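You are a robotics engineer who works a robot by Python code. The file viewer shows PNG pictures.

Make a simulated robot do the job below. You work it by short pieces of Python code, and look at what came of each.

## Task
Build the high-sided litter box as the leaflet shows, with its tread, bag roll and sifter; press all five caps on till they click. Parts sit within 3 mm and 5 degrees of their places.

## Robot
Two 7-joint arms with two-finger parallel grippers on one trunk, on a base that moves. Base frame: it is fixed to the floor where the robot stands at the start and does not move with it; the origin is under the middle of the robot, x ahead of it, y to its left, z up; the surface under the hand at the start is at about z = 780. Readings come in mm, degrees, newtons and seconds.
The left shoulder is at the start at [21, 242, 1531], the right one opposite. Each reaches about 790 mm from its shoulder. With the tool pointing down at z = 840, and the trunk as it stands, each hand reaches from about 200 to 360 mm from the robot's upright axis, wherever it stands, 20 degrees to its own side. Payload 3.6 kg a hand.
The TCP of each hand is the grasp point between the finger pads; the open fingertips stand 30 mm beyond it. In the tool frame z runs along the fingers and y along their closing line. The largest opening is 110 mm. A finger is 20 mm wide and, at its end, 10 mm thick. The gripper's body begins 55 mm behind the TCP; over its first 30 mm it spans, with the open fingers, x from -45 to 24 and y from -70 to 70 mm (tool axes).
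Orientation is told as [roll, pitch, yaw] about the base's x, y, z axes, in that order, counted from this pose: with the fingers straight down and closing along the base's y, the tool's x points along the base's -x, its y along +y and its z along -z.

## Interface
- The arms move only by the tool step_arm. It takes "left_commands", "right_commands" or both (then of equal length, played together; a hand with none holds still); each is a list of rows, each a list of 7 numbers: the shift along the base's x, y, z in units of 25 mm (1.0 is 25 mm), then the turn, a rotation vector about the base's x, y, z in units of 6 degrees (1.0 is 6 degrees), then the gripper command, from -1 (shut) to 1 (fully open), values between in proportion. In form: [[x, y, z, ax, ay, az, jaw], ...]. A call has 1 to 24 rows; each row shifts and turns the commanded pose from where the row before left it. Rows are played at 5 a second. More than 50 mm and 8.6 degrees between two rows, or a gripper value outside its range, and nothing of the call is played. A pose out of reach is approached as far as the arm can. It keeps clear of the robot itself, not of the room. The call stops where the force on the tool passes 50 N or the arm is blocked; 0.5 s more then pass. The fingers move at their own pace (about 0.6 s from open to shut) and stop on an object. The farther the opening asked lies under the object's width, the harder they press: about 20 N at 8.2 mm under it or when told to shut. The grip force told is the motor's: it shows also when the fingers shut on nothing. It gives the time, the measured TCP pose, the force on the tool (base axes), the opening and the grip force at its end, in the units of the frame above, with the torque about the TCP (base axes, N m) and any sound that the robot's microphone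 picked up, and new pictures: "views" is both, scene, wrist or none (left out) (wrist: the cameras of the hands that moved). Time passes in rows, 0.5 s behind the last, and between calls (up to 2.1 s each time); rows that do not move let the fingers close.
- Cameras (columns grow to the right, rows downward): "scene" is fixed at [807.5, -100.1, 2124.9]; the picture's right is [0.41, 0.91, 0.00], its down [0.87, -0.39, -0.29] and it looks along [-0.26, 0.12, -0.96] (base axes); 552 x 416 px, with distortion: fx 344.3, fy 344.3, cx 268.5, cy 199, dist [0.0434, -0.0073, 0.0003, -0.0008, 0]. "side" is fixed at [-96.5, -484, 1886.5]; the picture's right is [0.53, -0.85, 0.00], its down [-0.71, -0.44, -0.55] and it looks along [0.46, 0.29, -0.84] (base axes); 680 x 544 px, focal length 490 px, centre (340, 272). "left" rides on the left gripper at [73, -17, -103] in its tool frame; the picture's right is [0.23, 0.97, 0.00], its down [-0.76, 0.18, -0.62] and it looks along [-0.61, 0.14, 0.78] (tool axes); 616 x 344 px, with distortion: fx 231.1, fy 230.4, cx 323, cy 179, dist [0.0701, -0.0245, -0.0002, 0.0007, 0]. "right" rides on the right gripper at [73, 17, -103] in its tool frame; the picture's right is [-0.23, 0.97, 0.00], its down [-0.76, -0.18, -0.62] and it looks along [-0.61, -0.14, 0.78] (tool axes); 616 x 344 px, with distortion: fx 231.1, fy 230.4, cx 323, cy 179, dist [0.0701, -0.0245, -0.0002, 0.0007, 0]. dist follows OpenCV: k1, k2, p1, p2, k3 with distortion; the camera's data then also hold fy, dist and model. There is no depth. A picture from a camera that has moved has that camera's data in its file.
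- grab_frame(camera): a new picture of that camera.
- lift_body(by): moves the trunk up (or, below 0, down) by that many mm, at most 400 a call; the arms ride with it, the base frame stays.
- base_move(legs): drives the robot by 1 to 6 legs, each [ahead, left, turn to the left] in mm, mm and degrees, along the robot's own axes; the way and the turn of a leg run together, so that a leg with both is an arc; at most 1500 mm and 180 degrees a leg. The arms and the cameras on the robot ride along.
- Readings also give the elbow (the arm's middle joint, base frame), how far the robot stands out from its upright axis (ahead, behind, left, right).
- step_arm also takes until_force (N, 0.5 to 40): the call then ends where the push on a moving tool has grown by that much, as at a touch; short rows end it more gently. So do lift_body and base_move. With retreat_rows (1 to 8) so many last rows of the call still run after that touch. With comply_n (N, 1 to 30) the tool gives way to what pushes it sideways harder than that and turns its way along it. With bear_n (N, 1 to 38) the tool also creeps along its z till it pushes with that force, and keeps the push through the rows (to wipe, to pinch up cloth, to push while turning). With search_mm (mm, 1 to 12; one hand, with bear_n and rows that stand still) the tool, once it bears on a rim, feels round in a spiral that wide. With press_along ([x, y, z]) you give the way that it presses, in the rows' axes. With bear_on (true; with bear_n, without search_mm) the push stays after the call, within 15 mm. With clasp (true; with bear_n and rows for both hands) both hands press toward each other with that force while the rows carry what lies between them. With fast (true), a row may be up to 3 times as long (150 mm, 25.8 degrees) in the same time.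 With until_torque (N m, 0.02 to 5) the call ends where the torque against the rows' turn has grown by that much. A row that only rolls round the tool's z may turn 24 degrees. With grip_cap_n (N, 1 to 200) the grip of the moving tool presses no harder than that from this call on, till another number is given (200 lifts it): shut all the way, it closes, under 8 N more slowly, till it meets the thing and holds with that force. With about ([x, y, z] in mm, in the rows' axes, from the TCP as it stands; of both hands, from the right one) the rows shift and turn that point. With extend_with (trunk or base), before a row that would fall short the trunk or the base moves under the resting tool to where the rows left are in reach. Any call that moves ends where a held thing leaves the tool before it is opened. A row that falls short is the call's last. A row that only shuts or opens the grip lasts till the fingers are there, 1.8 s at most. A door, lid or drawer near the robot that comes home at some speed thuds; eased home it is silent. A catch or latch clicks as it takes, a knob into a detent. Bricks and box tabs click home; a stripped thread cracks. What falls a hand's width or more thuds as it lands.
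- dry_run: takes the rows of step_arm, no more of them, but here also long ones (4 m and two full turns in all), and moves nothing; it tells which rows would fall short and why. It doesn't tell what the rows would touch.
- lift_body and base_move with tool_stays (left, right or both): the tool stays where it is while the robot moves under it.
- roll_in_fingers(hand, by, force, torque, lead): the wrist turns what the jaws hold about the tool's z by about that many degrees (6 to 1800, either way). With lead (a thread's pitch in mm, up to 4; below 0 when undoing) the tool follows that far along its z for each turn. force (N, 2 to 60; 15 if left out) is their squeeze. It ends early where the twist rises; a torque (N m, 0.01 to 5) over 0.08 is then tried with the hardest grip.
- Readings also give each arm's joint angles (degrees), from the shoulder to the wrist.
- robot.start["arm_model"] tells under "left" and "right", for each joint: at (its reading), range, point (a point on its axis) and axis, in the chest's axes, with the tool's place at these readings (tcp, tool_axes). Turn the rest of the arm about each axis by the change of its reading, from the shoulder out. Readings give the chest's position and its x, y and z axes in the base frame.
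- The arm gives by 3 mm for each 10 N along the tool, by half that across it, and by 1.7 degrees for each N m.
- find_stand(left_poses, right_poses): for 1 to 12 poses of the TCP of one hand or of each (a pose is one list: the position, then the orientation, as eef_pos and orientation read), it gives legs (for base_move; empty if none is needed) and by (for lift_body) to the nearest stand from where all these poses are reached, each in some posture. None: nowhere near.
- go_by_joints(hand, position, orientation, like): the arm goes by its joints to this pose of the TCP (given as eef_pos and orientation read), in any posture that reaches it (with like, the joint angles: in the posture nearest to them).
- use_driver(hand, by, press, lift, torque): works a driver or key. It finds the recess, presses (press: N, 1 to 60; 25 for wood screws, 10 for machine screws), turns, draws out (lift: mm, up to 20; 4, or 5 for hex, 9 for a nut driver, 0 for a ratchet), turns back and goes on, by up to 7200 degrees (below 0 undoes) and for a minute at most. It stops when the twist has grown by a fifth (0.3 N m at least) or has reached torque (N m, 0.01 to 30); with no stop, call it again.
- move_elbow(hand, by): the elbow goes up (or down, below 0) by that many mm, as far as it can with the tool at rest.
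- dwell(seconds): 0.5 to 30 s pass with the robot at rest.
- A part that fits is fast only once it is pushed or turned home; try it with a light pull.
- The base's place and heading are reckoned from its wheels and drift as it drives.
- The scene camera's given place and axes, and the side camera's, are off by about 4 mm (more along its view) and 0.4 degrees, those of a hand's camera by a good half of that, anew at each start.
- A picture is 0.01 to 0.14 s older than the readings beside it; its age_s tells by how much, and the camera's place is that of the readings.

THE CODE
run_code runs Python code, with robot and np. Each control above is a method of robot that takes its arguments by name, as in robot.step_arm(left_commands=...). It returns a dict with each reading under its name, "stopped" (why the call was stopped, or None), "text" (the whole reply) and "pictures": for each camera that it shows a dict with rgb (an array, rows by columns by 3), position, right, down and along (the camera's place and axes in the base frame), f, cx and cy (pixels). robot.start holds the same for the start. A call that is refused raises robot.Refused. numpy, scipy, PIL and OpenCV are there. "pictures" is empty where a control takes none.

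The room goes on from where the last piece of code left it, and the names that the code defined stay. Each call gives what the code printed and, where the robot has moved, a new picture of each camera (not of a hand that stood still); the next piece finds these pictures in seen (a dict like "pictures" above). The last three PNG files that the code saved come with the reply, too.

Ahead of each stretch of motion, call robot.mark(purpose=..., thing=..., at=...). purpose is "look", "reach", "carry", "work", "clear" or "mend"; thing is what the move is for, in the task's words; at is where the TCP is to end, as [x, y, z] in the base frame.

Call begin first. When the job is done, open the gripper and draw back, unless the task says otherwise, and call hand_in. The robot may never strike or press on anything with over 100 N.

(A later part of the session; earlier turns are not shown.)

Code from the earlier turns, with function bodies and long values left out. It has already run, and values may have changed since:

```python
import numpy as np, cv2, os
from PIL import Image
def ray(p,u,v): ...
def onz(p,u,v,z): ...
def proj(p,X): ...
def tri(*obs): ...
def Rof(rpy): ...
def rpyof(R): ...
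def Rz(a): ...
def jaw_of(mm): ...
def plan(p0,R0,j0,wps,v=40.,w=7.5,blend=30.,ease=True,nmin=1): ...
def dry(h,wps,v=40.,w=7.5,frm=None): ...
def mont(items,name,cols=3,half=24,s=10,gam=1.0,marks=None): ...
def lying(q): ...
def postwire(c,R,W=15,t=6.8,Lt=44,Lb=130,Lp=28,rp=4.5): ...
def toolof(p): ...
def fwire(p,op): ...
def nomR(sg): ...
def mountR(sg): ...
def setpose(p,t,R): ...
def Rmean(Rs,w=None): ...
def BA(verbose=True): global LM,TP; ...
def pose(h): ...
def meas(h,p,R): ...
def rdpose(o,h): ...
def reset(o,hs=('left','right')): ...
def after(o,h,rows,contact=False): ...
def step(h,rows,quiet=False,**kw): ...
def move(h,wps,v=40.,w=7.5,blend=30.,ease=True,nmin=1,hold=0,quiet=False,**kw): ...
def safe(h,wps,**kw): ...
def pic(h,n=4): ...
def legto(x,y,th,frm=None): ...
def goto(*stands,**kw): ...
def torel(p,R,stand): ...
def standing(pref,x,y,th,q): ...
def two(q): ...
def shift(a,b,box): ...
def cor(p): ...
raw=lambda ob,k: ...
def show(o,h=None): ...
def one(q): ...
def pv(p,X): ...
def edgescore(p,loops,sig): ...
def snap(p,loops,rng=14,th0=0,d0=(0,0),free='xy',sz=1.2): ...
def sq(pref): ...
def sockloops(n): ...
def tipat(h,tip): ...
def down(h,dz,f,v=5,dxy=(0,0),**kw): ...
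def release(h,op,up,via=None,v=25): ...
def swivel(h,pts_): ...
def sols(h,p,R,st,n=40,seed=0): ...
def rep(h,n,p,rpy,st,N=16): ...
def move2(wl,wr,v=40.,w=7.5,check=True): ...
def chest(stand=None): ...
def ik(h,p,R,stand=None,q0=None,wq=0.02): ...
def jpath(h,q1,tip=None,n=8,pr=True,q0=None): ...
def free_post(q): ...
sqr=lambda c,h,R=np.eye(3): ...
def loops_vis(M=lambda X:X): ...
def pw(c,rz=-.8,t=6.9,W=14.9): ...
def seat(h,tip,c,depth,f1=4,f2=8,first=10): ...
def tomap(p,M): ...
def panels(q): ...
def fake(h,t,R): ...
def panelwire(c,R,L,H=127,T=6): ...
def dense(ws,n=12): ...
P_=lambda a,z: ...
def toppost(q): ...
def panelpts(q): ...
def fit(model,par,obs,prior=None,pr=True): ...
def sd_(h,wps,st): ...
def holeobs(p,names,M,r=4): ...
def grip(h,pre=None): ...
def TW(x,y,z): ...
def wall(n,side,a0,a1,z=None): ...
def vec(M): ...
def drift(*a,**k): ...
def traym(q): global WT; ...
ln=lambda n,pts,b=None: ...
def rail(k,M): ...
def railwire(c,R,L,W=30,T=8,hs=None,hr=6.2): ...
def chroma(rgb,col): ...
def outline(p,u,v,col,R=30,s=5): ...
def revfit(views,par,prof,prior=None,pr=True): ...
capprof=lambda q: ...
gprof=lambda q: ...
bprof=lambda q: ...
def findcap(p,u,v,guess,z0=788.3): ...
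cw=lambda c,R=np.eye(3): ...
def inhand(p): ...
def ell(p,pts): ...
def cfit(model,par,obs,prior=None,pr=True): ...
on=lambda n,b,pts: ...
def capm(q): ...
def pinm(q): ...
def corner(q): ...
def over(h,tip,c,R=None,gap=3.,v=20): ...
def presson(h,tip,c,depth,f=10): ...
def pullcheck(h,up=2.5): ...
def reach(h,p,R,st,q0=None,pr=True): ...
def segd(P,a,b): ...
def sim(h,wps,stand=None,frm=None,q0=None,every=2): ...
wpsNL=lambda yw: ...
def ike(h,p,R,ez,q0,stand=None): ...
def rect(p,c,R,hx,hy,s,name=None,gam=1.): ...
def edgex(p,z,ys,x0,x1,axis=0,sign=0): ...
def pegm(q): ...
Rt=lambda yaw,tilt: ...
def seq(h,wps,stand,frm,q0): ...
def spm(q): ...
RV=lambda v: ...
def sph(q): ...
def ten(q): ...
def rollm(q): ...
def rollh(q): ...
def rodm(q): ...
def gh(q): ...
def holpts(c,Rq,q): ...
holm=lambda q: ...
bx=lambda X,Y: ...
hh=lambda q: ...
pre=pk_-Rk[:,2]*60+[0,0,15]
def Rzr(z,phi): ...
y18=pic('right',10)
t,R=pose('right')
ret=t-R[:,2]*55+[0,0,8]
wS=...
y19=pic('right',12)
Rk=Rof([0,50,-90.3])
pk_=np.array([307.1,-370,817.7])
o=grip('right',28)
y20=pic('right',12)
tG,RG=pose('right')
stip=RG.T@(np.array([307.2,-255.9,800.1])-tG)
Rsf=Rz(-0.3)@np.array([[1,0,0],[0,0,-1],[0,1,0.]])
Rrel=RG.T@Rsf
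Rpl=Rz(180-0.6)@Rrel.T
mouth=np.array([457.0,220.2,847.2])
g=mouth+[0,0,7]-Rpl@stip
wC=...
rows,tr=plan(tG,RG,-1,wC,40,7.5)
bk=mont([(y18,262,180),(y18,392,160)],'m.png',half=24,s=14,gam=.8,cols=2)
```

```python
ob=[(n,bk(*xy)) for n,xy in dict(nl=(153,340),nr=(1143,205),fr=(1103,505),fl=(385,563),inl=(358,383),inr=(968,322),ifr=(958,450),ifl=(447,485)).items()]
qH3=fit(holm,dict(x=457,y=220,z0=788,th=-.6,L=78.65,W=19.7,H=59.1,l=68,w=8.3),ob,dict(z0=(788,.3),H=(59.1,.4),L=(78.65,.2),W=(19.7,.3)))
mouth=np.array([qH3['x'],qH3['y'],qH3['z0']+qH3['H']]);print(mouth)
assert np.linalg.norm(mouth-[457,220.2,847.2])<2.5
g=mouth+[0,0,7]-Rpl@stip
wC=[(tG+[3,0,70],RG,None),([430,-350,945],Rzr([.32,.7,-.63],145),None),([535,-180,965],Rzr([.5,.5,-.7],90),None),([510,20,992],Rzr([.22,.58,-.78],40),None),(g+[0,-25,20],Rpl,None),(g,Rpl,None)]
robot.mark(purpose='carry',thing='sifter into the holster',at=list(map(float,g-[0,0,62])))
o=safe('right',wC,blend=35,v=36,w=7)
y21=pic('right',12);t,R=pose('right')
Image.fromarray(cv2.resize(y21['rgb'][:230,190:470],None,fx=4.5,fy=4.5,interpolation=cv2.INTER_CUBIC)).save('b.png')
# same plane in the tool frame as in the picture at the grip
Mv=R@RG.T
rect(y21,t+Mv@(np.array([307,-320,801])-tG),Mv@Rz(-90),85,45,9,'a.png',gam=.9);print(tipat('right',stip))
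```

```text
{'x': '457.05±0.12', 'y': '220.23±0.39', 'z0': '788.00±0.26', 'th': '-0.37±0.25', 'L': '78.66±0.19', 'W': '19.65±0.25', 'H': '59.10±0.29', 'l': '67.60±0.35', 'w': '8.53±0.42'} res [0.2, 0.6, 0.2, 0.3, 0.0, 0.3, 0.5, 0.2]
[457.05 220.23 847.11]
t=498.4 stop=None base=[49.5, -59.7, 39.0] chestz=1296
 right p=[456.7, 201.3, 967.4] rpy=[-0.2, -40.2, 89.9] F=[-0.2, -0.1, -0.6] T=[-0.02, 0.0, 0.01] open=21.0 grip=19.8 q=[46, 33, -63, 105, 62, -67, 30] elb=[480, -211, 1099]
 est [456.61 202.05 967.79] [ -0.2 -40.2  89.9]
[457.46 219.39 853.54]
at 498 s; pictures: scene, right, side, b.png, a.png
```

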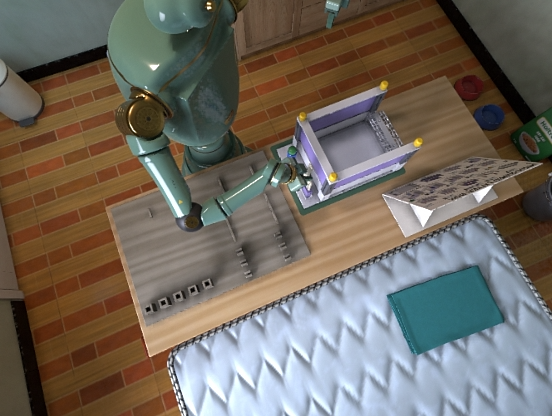

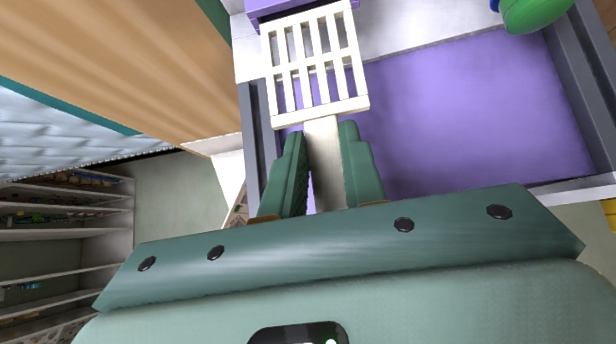

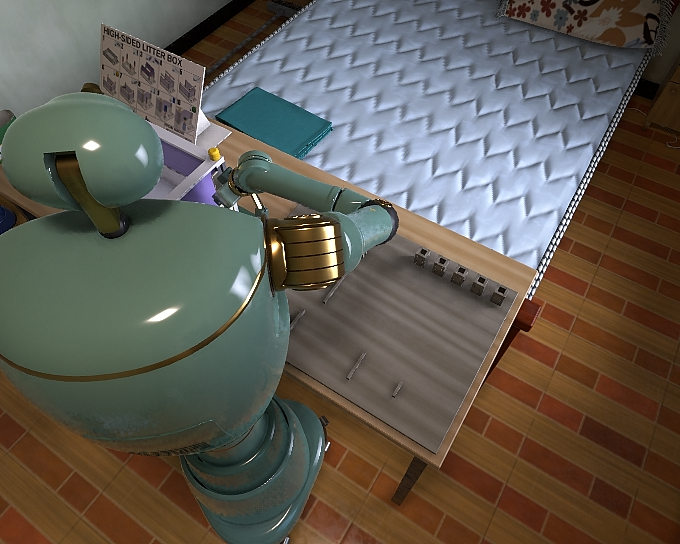

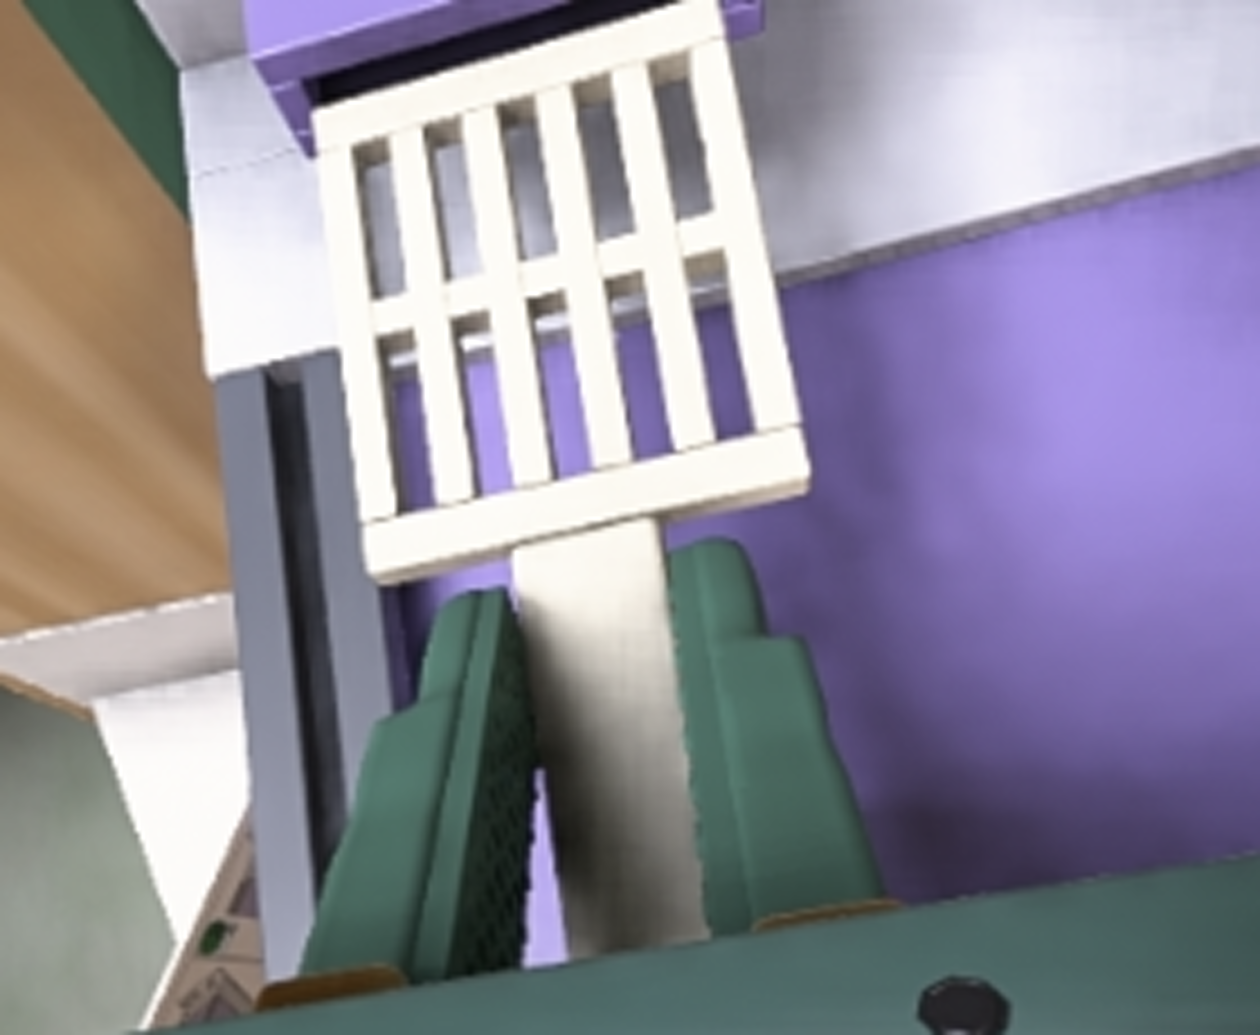

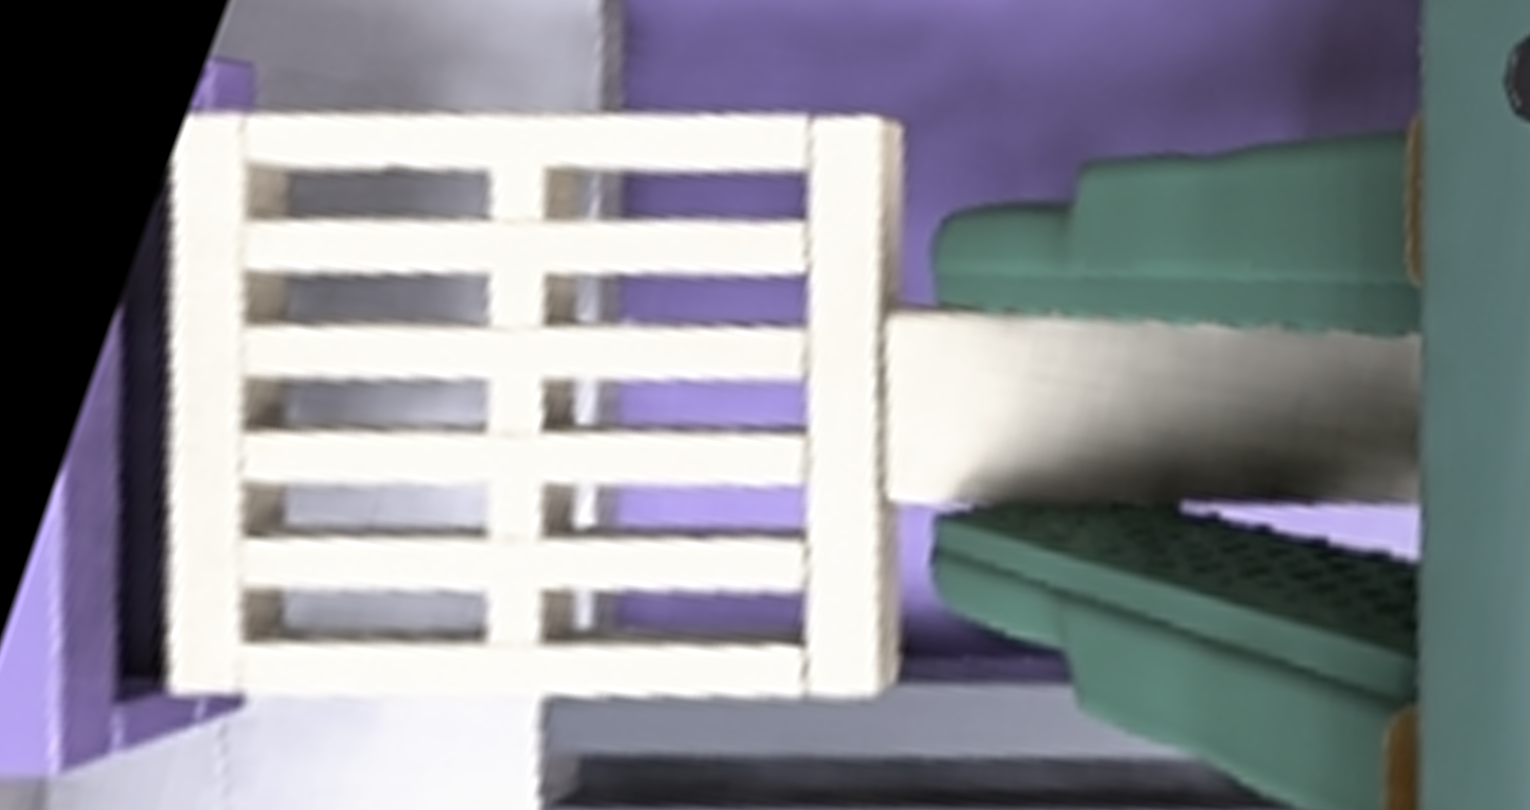

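```python
bx=lambda X,Y:(y21,190+(X+.5)/4.5-.5,(Y+.5)/4.5-.5)
ob=[(n,bx(*xy)) for n,xy in dict(nl=(252,62),inl=(308,78),fl=(311,158),fr=(764,33)).items()]
qH4=fit(holm,dict(x=457,y=220,z0=788,th=-.4,L=78.65,W=19.7,H=59.1,l=67.7,w=8.5),ob,dict(z0=(788,.5),H=(59.1,.1),L=(78.65,.1),W=(19.7,.2),l=(67.7,.2),w=(8.5,.2),th=(-.4,.3)))
print(tipat('right',stip),R@Rrel)
```

```text
{'x': '456.55±0.30', 'y': '222.56±0.64', 'z0': '787.47±0.70', 'th': '-0.56±0.28', 'L': '78.64±0.10', 'W': '19.65±0.20', 'H': '59.09±0.10', 'l': '67.62±0.23', 'w': '8.52±0.20'} res [0.7, 1.3, 0.7, 0.4]
[457.46 219.39 853.54] [[-1.   -0.01 -0.  ]
 [ 0.01 -1.    0.  ]
 [-0.    0.    1.  ]]
at 498 s; pictures: none, as the robot has not moved
```

```python
d=np.array([-0.7,1.9,0])
o=move('right',[(t+d+[0,0,-3],R,None),(t+d+[0,0,-67],R,None)],v=4,blend=0,ease=False,until_force=3)
print(tipat('right',stip))
y22=pic('right',10)
Image.fromarray(cv2.resize(y22['rgb'][:230,190:470],None,fx=4,fy=4,interpolation=cv2.INTER_CUBIC)).save('b.png')
```

```text
t=502.3 stop=stopped in row 17 (right hand): the force on the tool changed by as much as was asked; the commanded pose now  base=[49.5, -59.7, 39.0] chestz=1296
 right p=[456.4, 205.0, 907.2] rpy=[-0.3, -40.1, 89.9] F=[-0.1, -1.1, -0.4] T=[-0.04, 0.02, -0.02] open=21.0 grip=20.3 q=[42, 30, -65, 96, 56, -58, 24] elb=[465, -206, 1079]
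 est [456.4  205.   907.17] [ -0.3 -40.1  89.9]
[457.14 222.27 793.01]
at 502 s; pictures: scene, right, side, b.png
```

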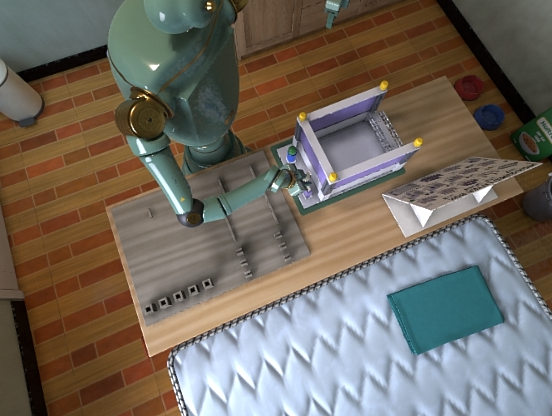

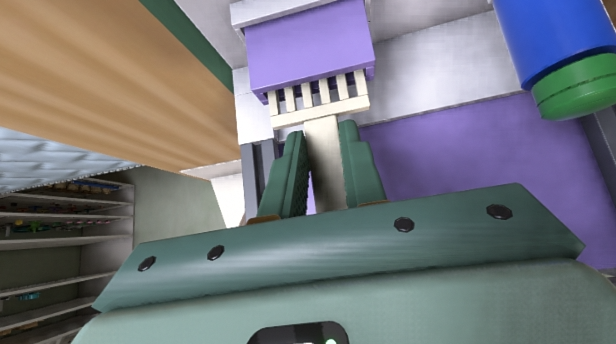

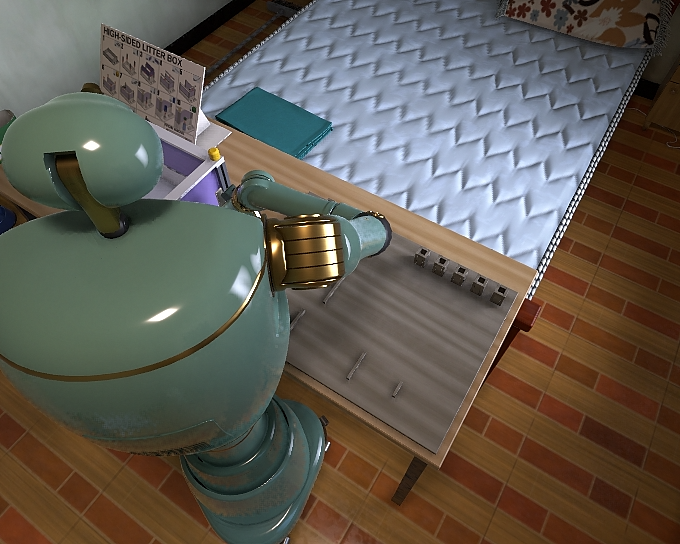

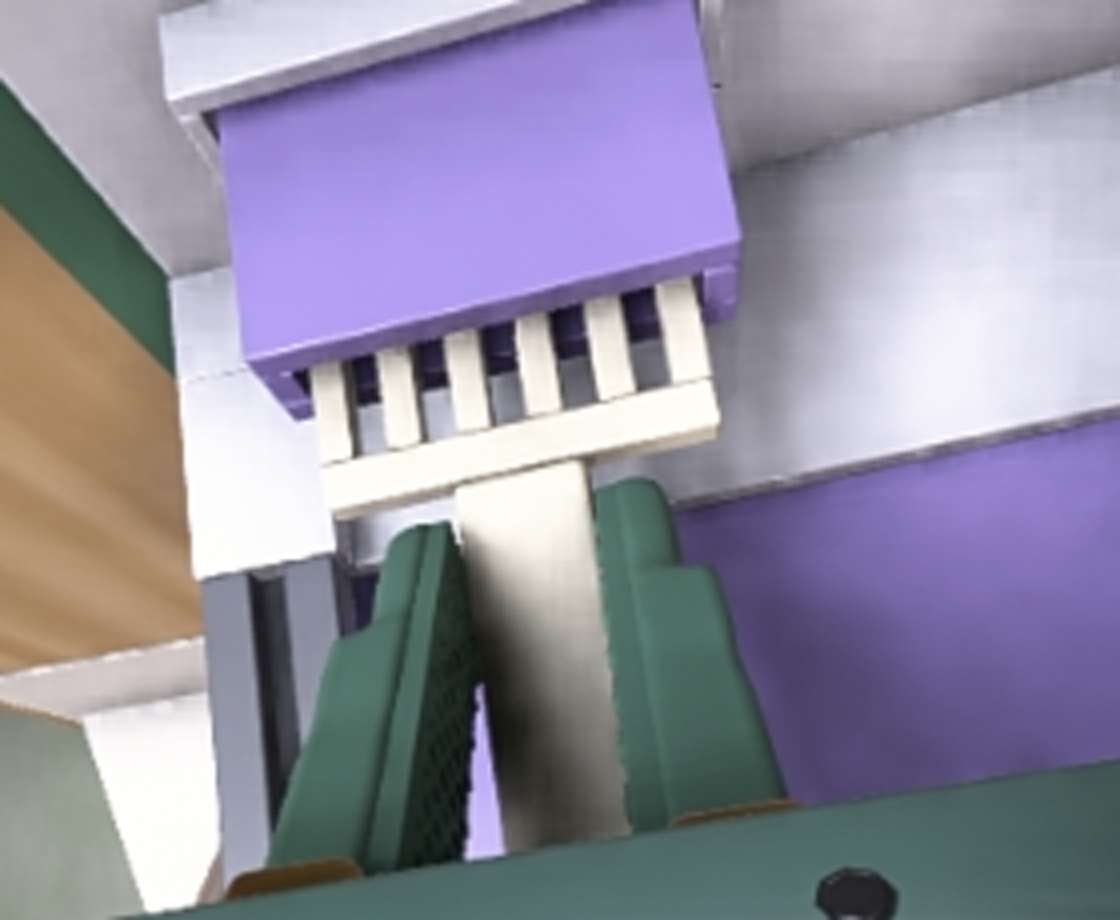

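```python
bx=lambda X,Y:(y22,190+(X+.5)/4-.5,(Y+.5)/4-.5)
ob=[(n,bx(*xy)) for n,xy in dict(nl=(245,360),nr=(741,238),inl=(290,373),inr=(701,272),fl=(297,421),fr=(735,319)).items()]
qH5=fit(holm,dict(x=457,y=220,z0=788,th=-.4,L=78.65,W=19.7,H=59.1,l=67.7,w=8.5),ob,dict(z0=(788,.7),H=(59.1,.1),L=(78.65,.1),W=(19.7,.2),l=(67.7,.2),w=(8.5,.2),th=(-.4,.3)))
t,R=pose('right');print('sifter at mouth height',t+R@stip+(R@Rrel)[:,2]*54)
for xy in [(311,368),(693,277)]:
    A=bx(*xy);print(onz(cor(y22),A[1],A[2],qH5['z0']+59.1))
ob=[(n,bx(*xy)) for n,xy in {'HSo3':(168,103),'FRo3':(198,580)}.items()]
M7,q7=drift(ob,sz=.5);print(M7(LM['HSc']))
```

```text
{'x': '457.53±0.14', 'y': '222.45±0.46', 'z0': '787.44±0.35', 'th': '-0.38±0.20', 'L': '78.64±0.10', 'W': '19.69±0.18', 'H': '59.09±0.10', 'l': '67.70±0.19', 'w': '8.51±0.19'} res [0.3, 0.1, 0.4, 0.4, 0.2, 0.1]
sifter at mouth height [457.28 222.48 847.08]
[487.94 218.06 846.54]
[425.14 218.92 846.54]
{'dx': '-1.61±0.34', 'dy': '6.80±0.53', 'th': '0.71±0.36', 'dz': '-0.23±0.47'} res [0.1, 0.2]
[458.56 222.42 801.63]
at 502 s; pictures: none, as the robot has not moved
```

```python
robot.mark(purpose='clear',thing='sifter in the holster',at=[455,-10,1010])
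release('right',60,0)
t,R=pose('right')
o=safe('right',[(t-R[:,2]*55,R,jaw_of(75)),([470,-20,1000],Rt(92,38),1.0)],blend=30,v=35)
z1=pic('right',12)
Image.fromarray(cv2.resize(z1['rgb'][:230,150:500],None,fx=4,fy=4,interpolation=cv2.INTER_CUBIC)).save('a.png')
s4=pic('scene',12);s5=pic('side',12)
mont([(s4,345,150)],'m1.png',half=80,s=6)
mont([(s5,190,190)],'m2.png',half=80,s=6)
```

```text
t=505.5 stop=None base=[49.5, -59.7, 39.0] chestz=1296
 right p=[470.9, -21.0, 1000.9] rpy=[0.1, -38.2, 91.9] F=[0.0, 0.2, -0.1] T=[0.0, -0.01, 0.02] open=107.7 grip=0.1 q=[33, 78, -58, 134, 71, -46, 16] elb=[469, -421, 1225]
 est [ 470.56  -20.62 1000.56] [  0.07 -38.15  91.93]
at 506 s; pictures: scene, right, side, a.png, m1.png, m2.png
```

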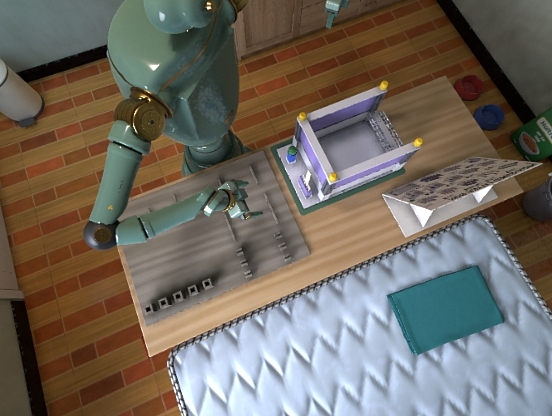

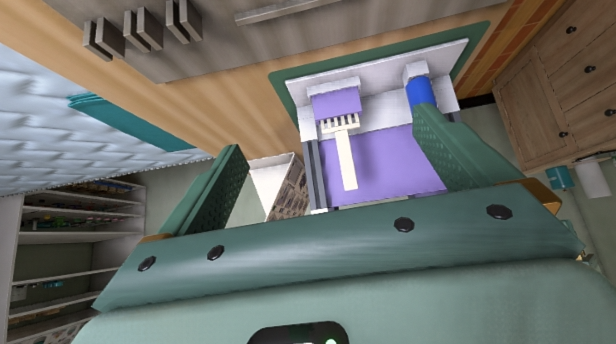

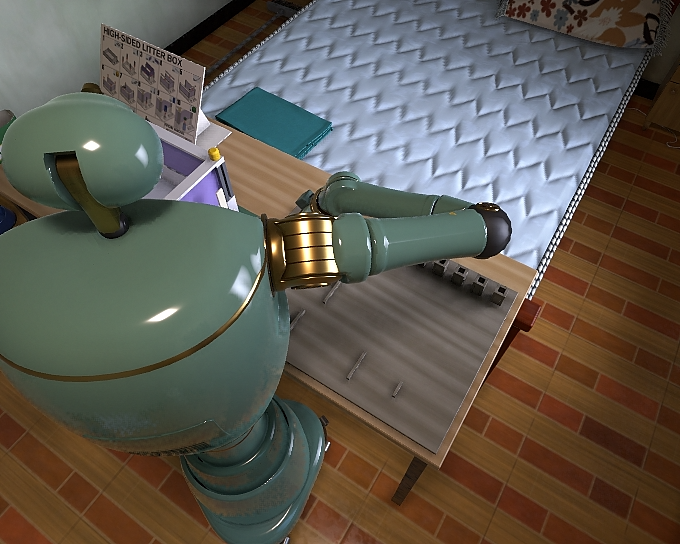

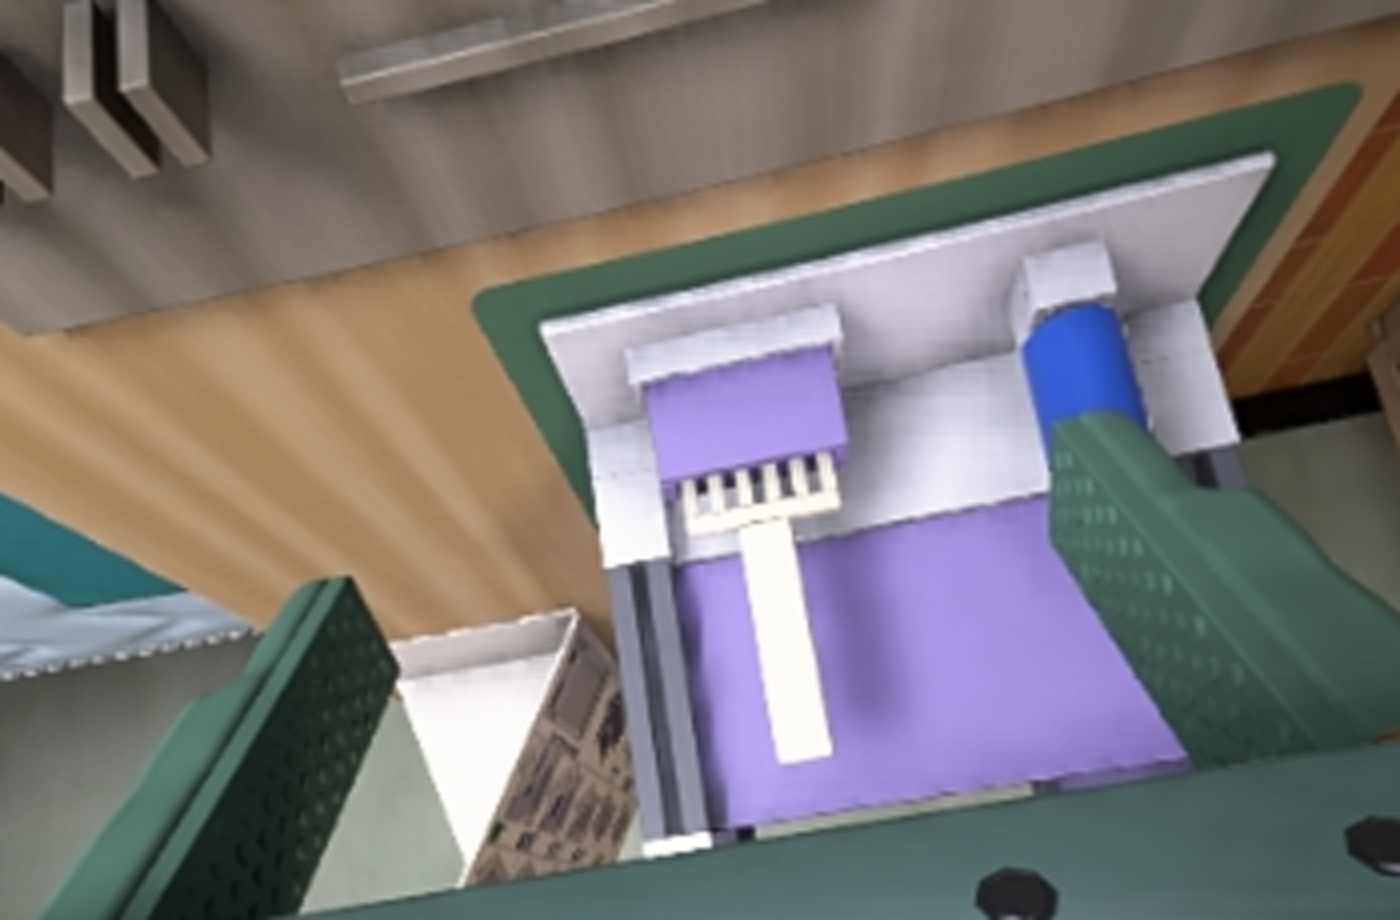

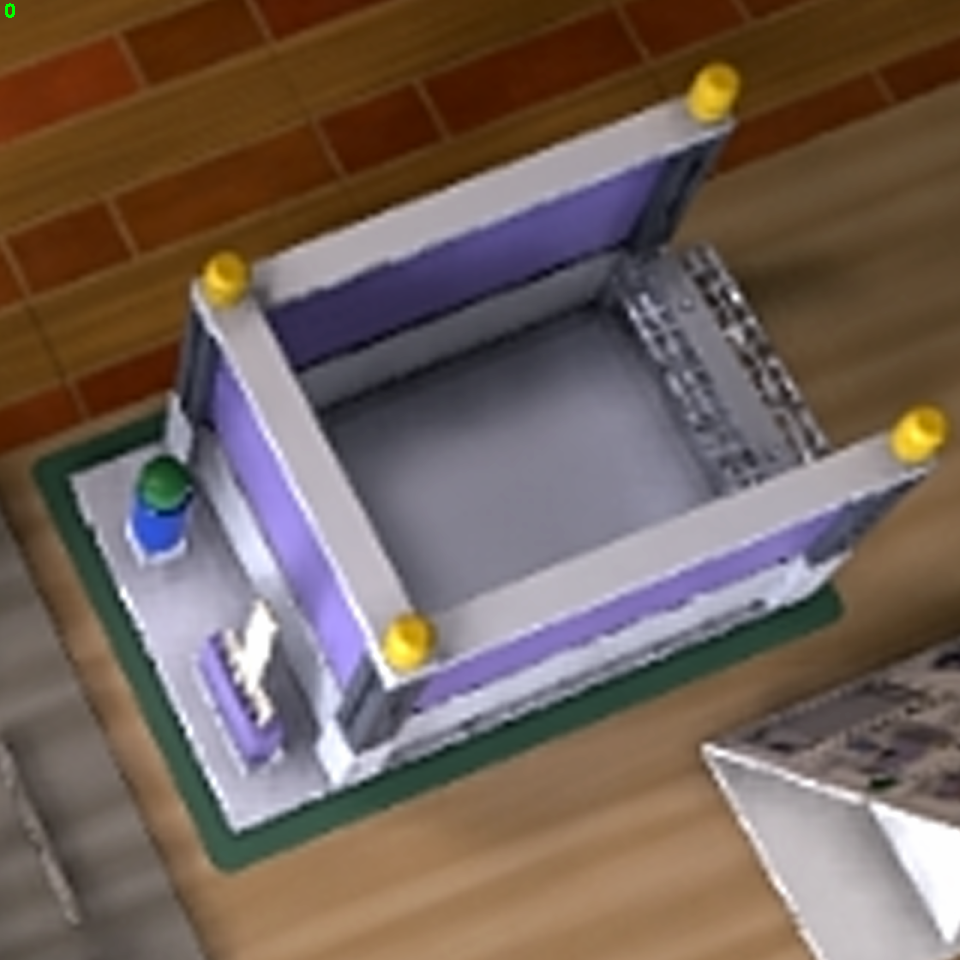

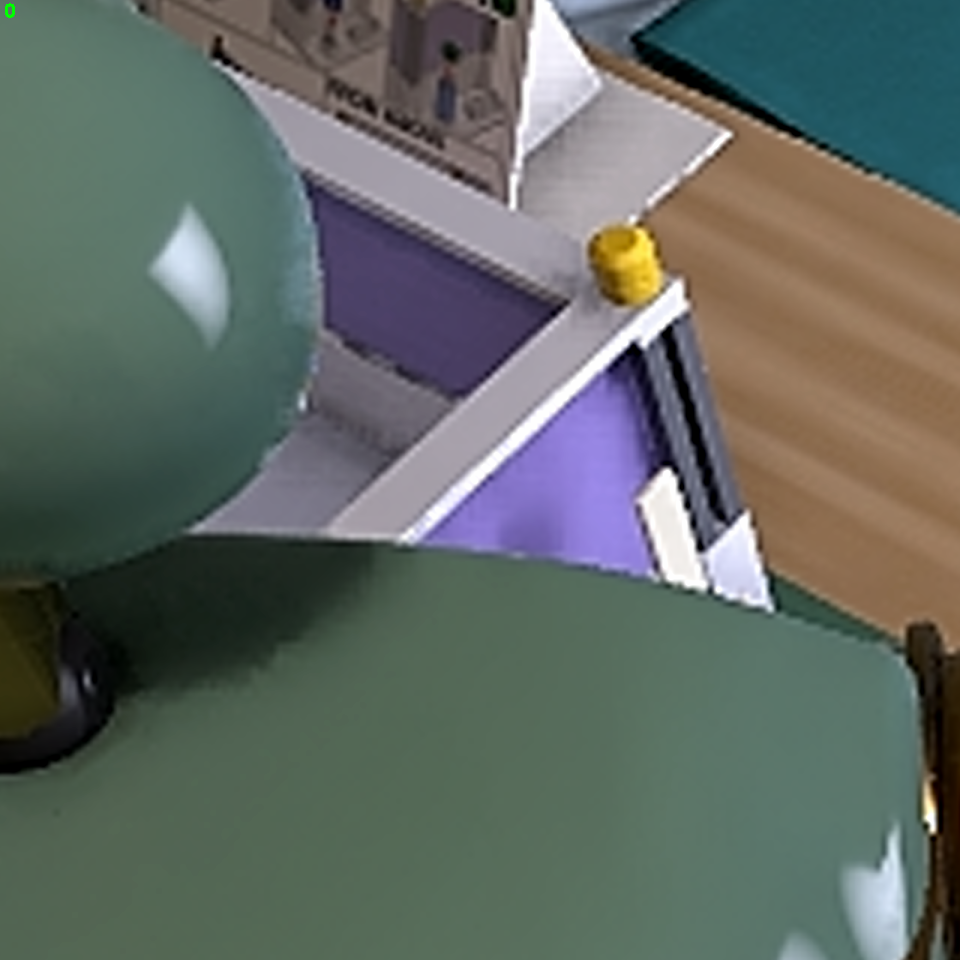

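```python
its=[];mk=[]
for n in ['NRc','FRc','NLc','FLc']:
    c=LM[n]*[1,1,0]+[0,0,1005.7];u,v=proj(cor(s4),c+[0,0,13])[0]
    h=outline(s4,int(round(u)),int(round(v)),'y',10)
    q=revfit([(s4,h,None,'x','y')],dict(x=c[0],y=c[1],R=12.8,z0=1005.7,H=25.4,ch=4),capprof,dict(R=(12.8,1.),z0=(1005.7,.2),H=(25.4,.2),ch=(4,.2)),pr=False)
    print(n,'cap off its socket axis by',np.round([q['x']-c[0],q['y']-c[1]],1))
# sifter: top corners of the handle
b1=mont([(s4,308,170),(s5,221,191),(z1,350,188),(z1,337,110)],'m.png',half=16,s=14,cols=2)
rect(s4,[401,603,864.5],np.eye(3),140,55,5,'a.png',gam=.8)
```

```text
NRc cap off its socket axis by [-11.1  -2.2]
FRc cap off its socket axis by [1.2 0.3]
NLc cap off its socket axis by [-3.7  4.2]
FLc cap off its socket axis by [-0.   2.9]
at 506 s; pictures: m.png, a.png
```

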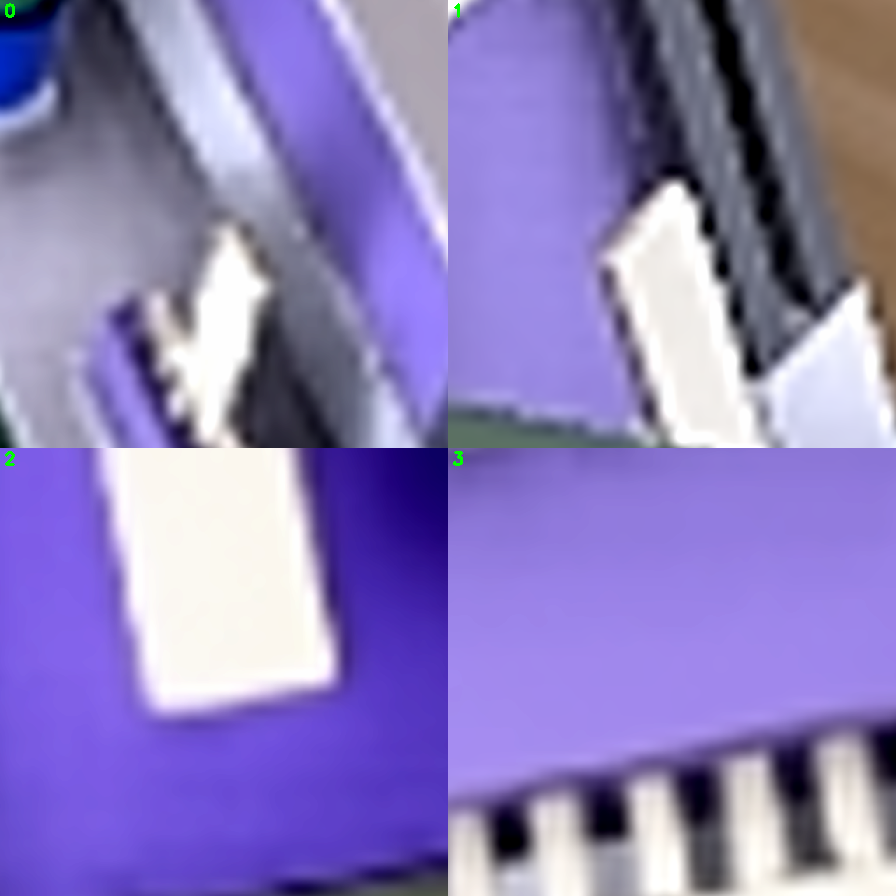

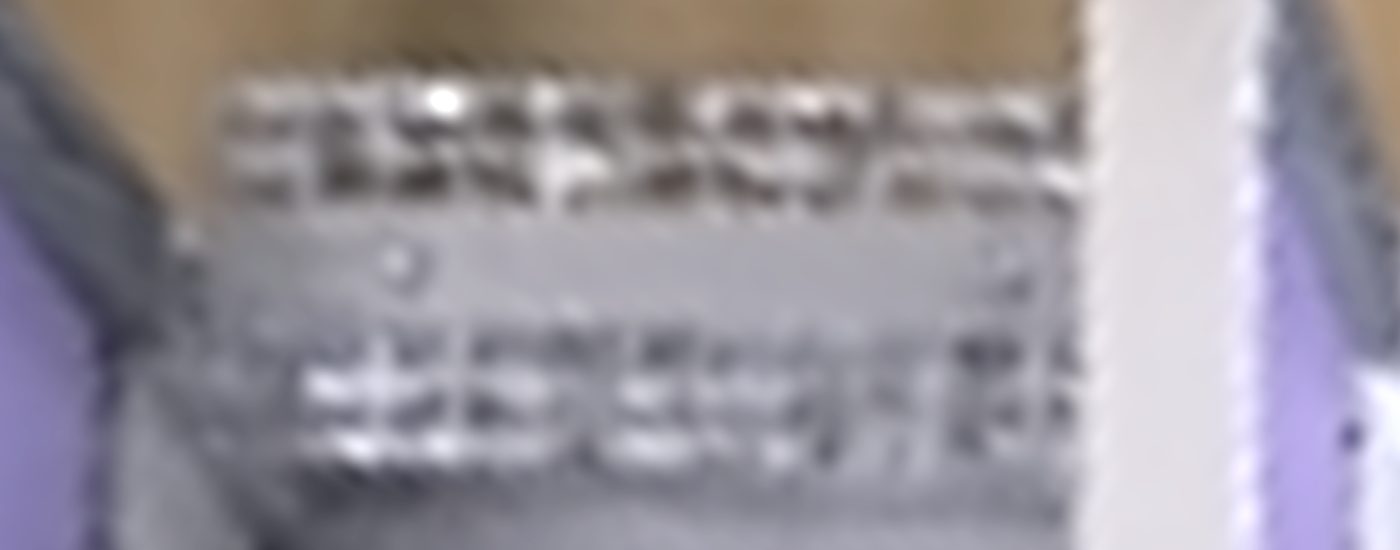

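```python
A=tri((cor(s5),*b1(612,265)[1:]),(cor(s4),*b1(225,228)[1:]));B=tri((cor(s5),*b1(682,190)[1:]),(cor(s4),*b1(265,288)[1:]));print(A,B,'slot centre',LM['HSc'])
for xy in [(152,716),(338,682)]:
    P=b1(*xy);o_,d_=ray(cor(z1),P[1],P[2]);s=(218.5-o_[1])/d_[1];print('hand cam, upright plane',o_+s*d_)
a=np.linspace(0,2*np.pi,40);ring=lambda c,r,z:np.c_[c[0]+r*np.cos(a),c[1]+r*np.sin(a),0*a+z]
its=[];mk=[]
for n in ['NRc','FRc','NLc','FLc']:
    c=LM[n];u,v=proj(cor(s4),np.array([c[0],c[1],1018]))[0];its.append((cor(s4),u,v));mk.append([ring(c,12.8,1005.7),ring(c,8.8,1031.1)])
mont(its,'m.png',half=12,s=18,cols=2,marks=mk)
```

```text
(array([450. , 217.3, 967.3]), [[0.1, 0.0], [0.0, -0.1]]) (array([469.8, 218.3, 968.3]), [[-0.3, -0.1], [-0.1, 0.2]]) slot centre [460.02 216.37 801.86]
hand cam, upright plane [468.31 218.5  972.79]
hand cam, upright plane [447.46 218.5  972.43]
at 506 s; pictures: m.png
```

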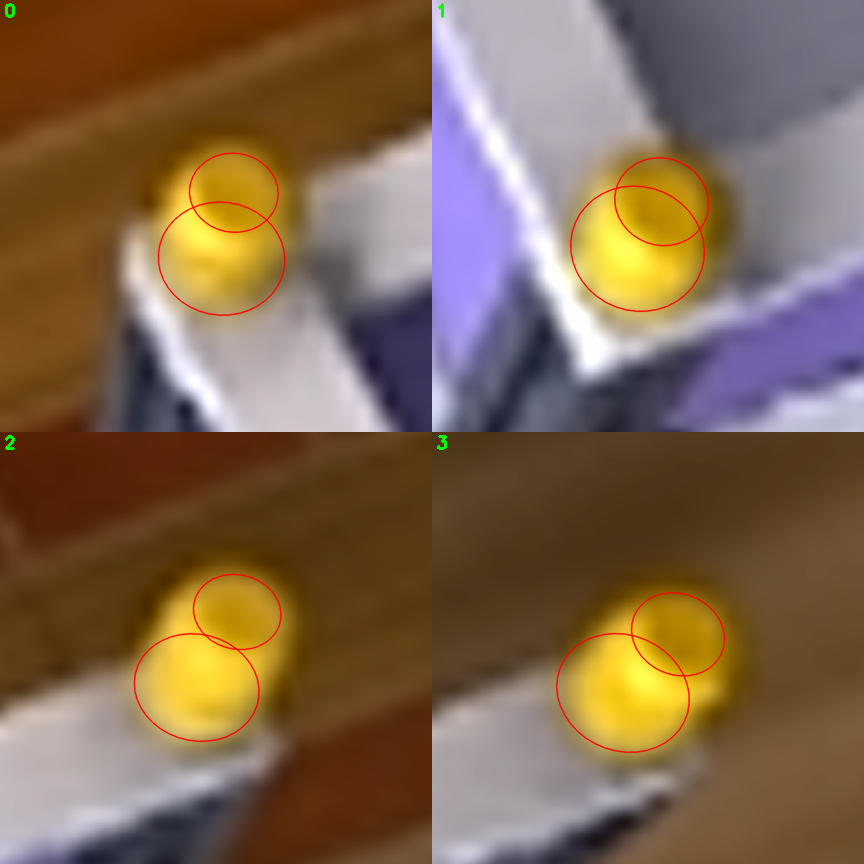

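Request:
hand_in()

```text
Handed in.
```

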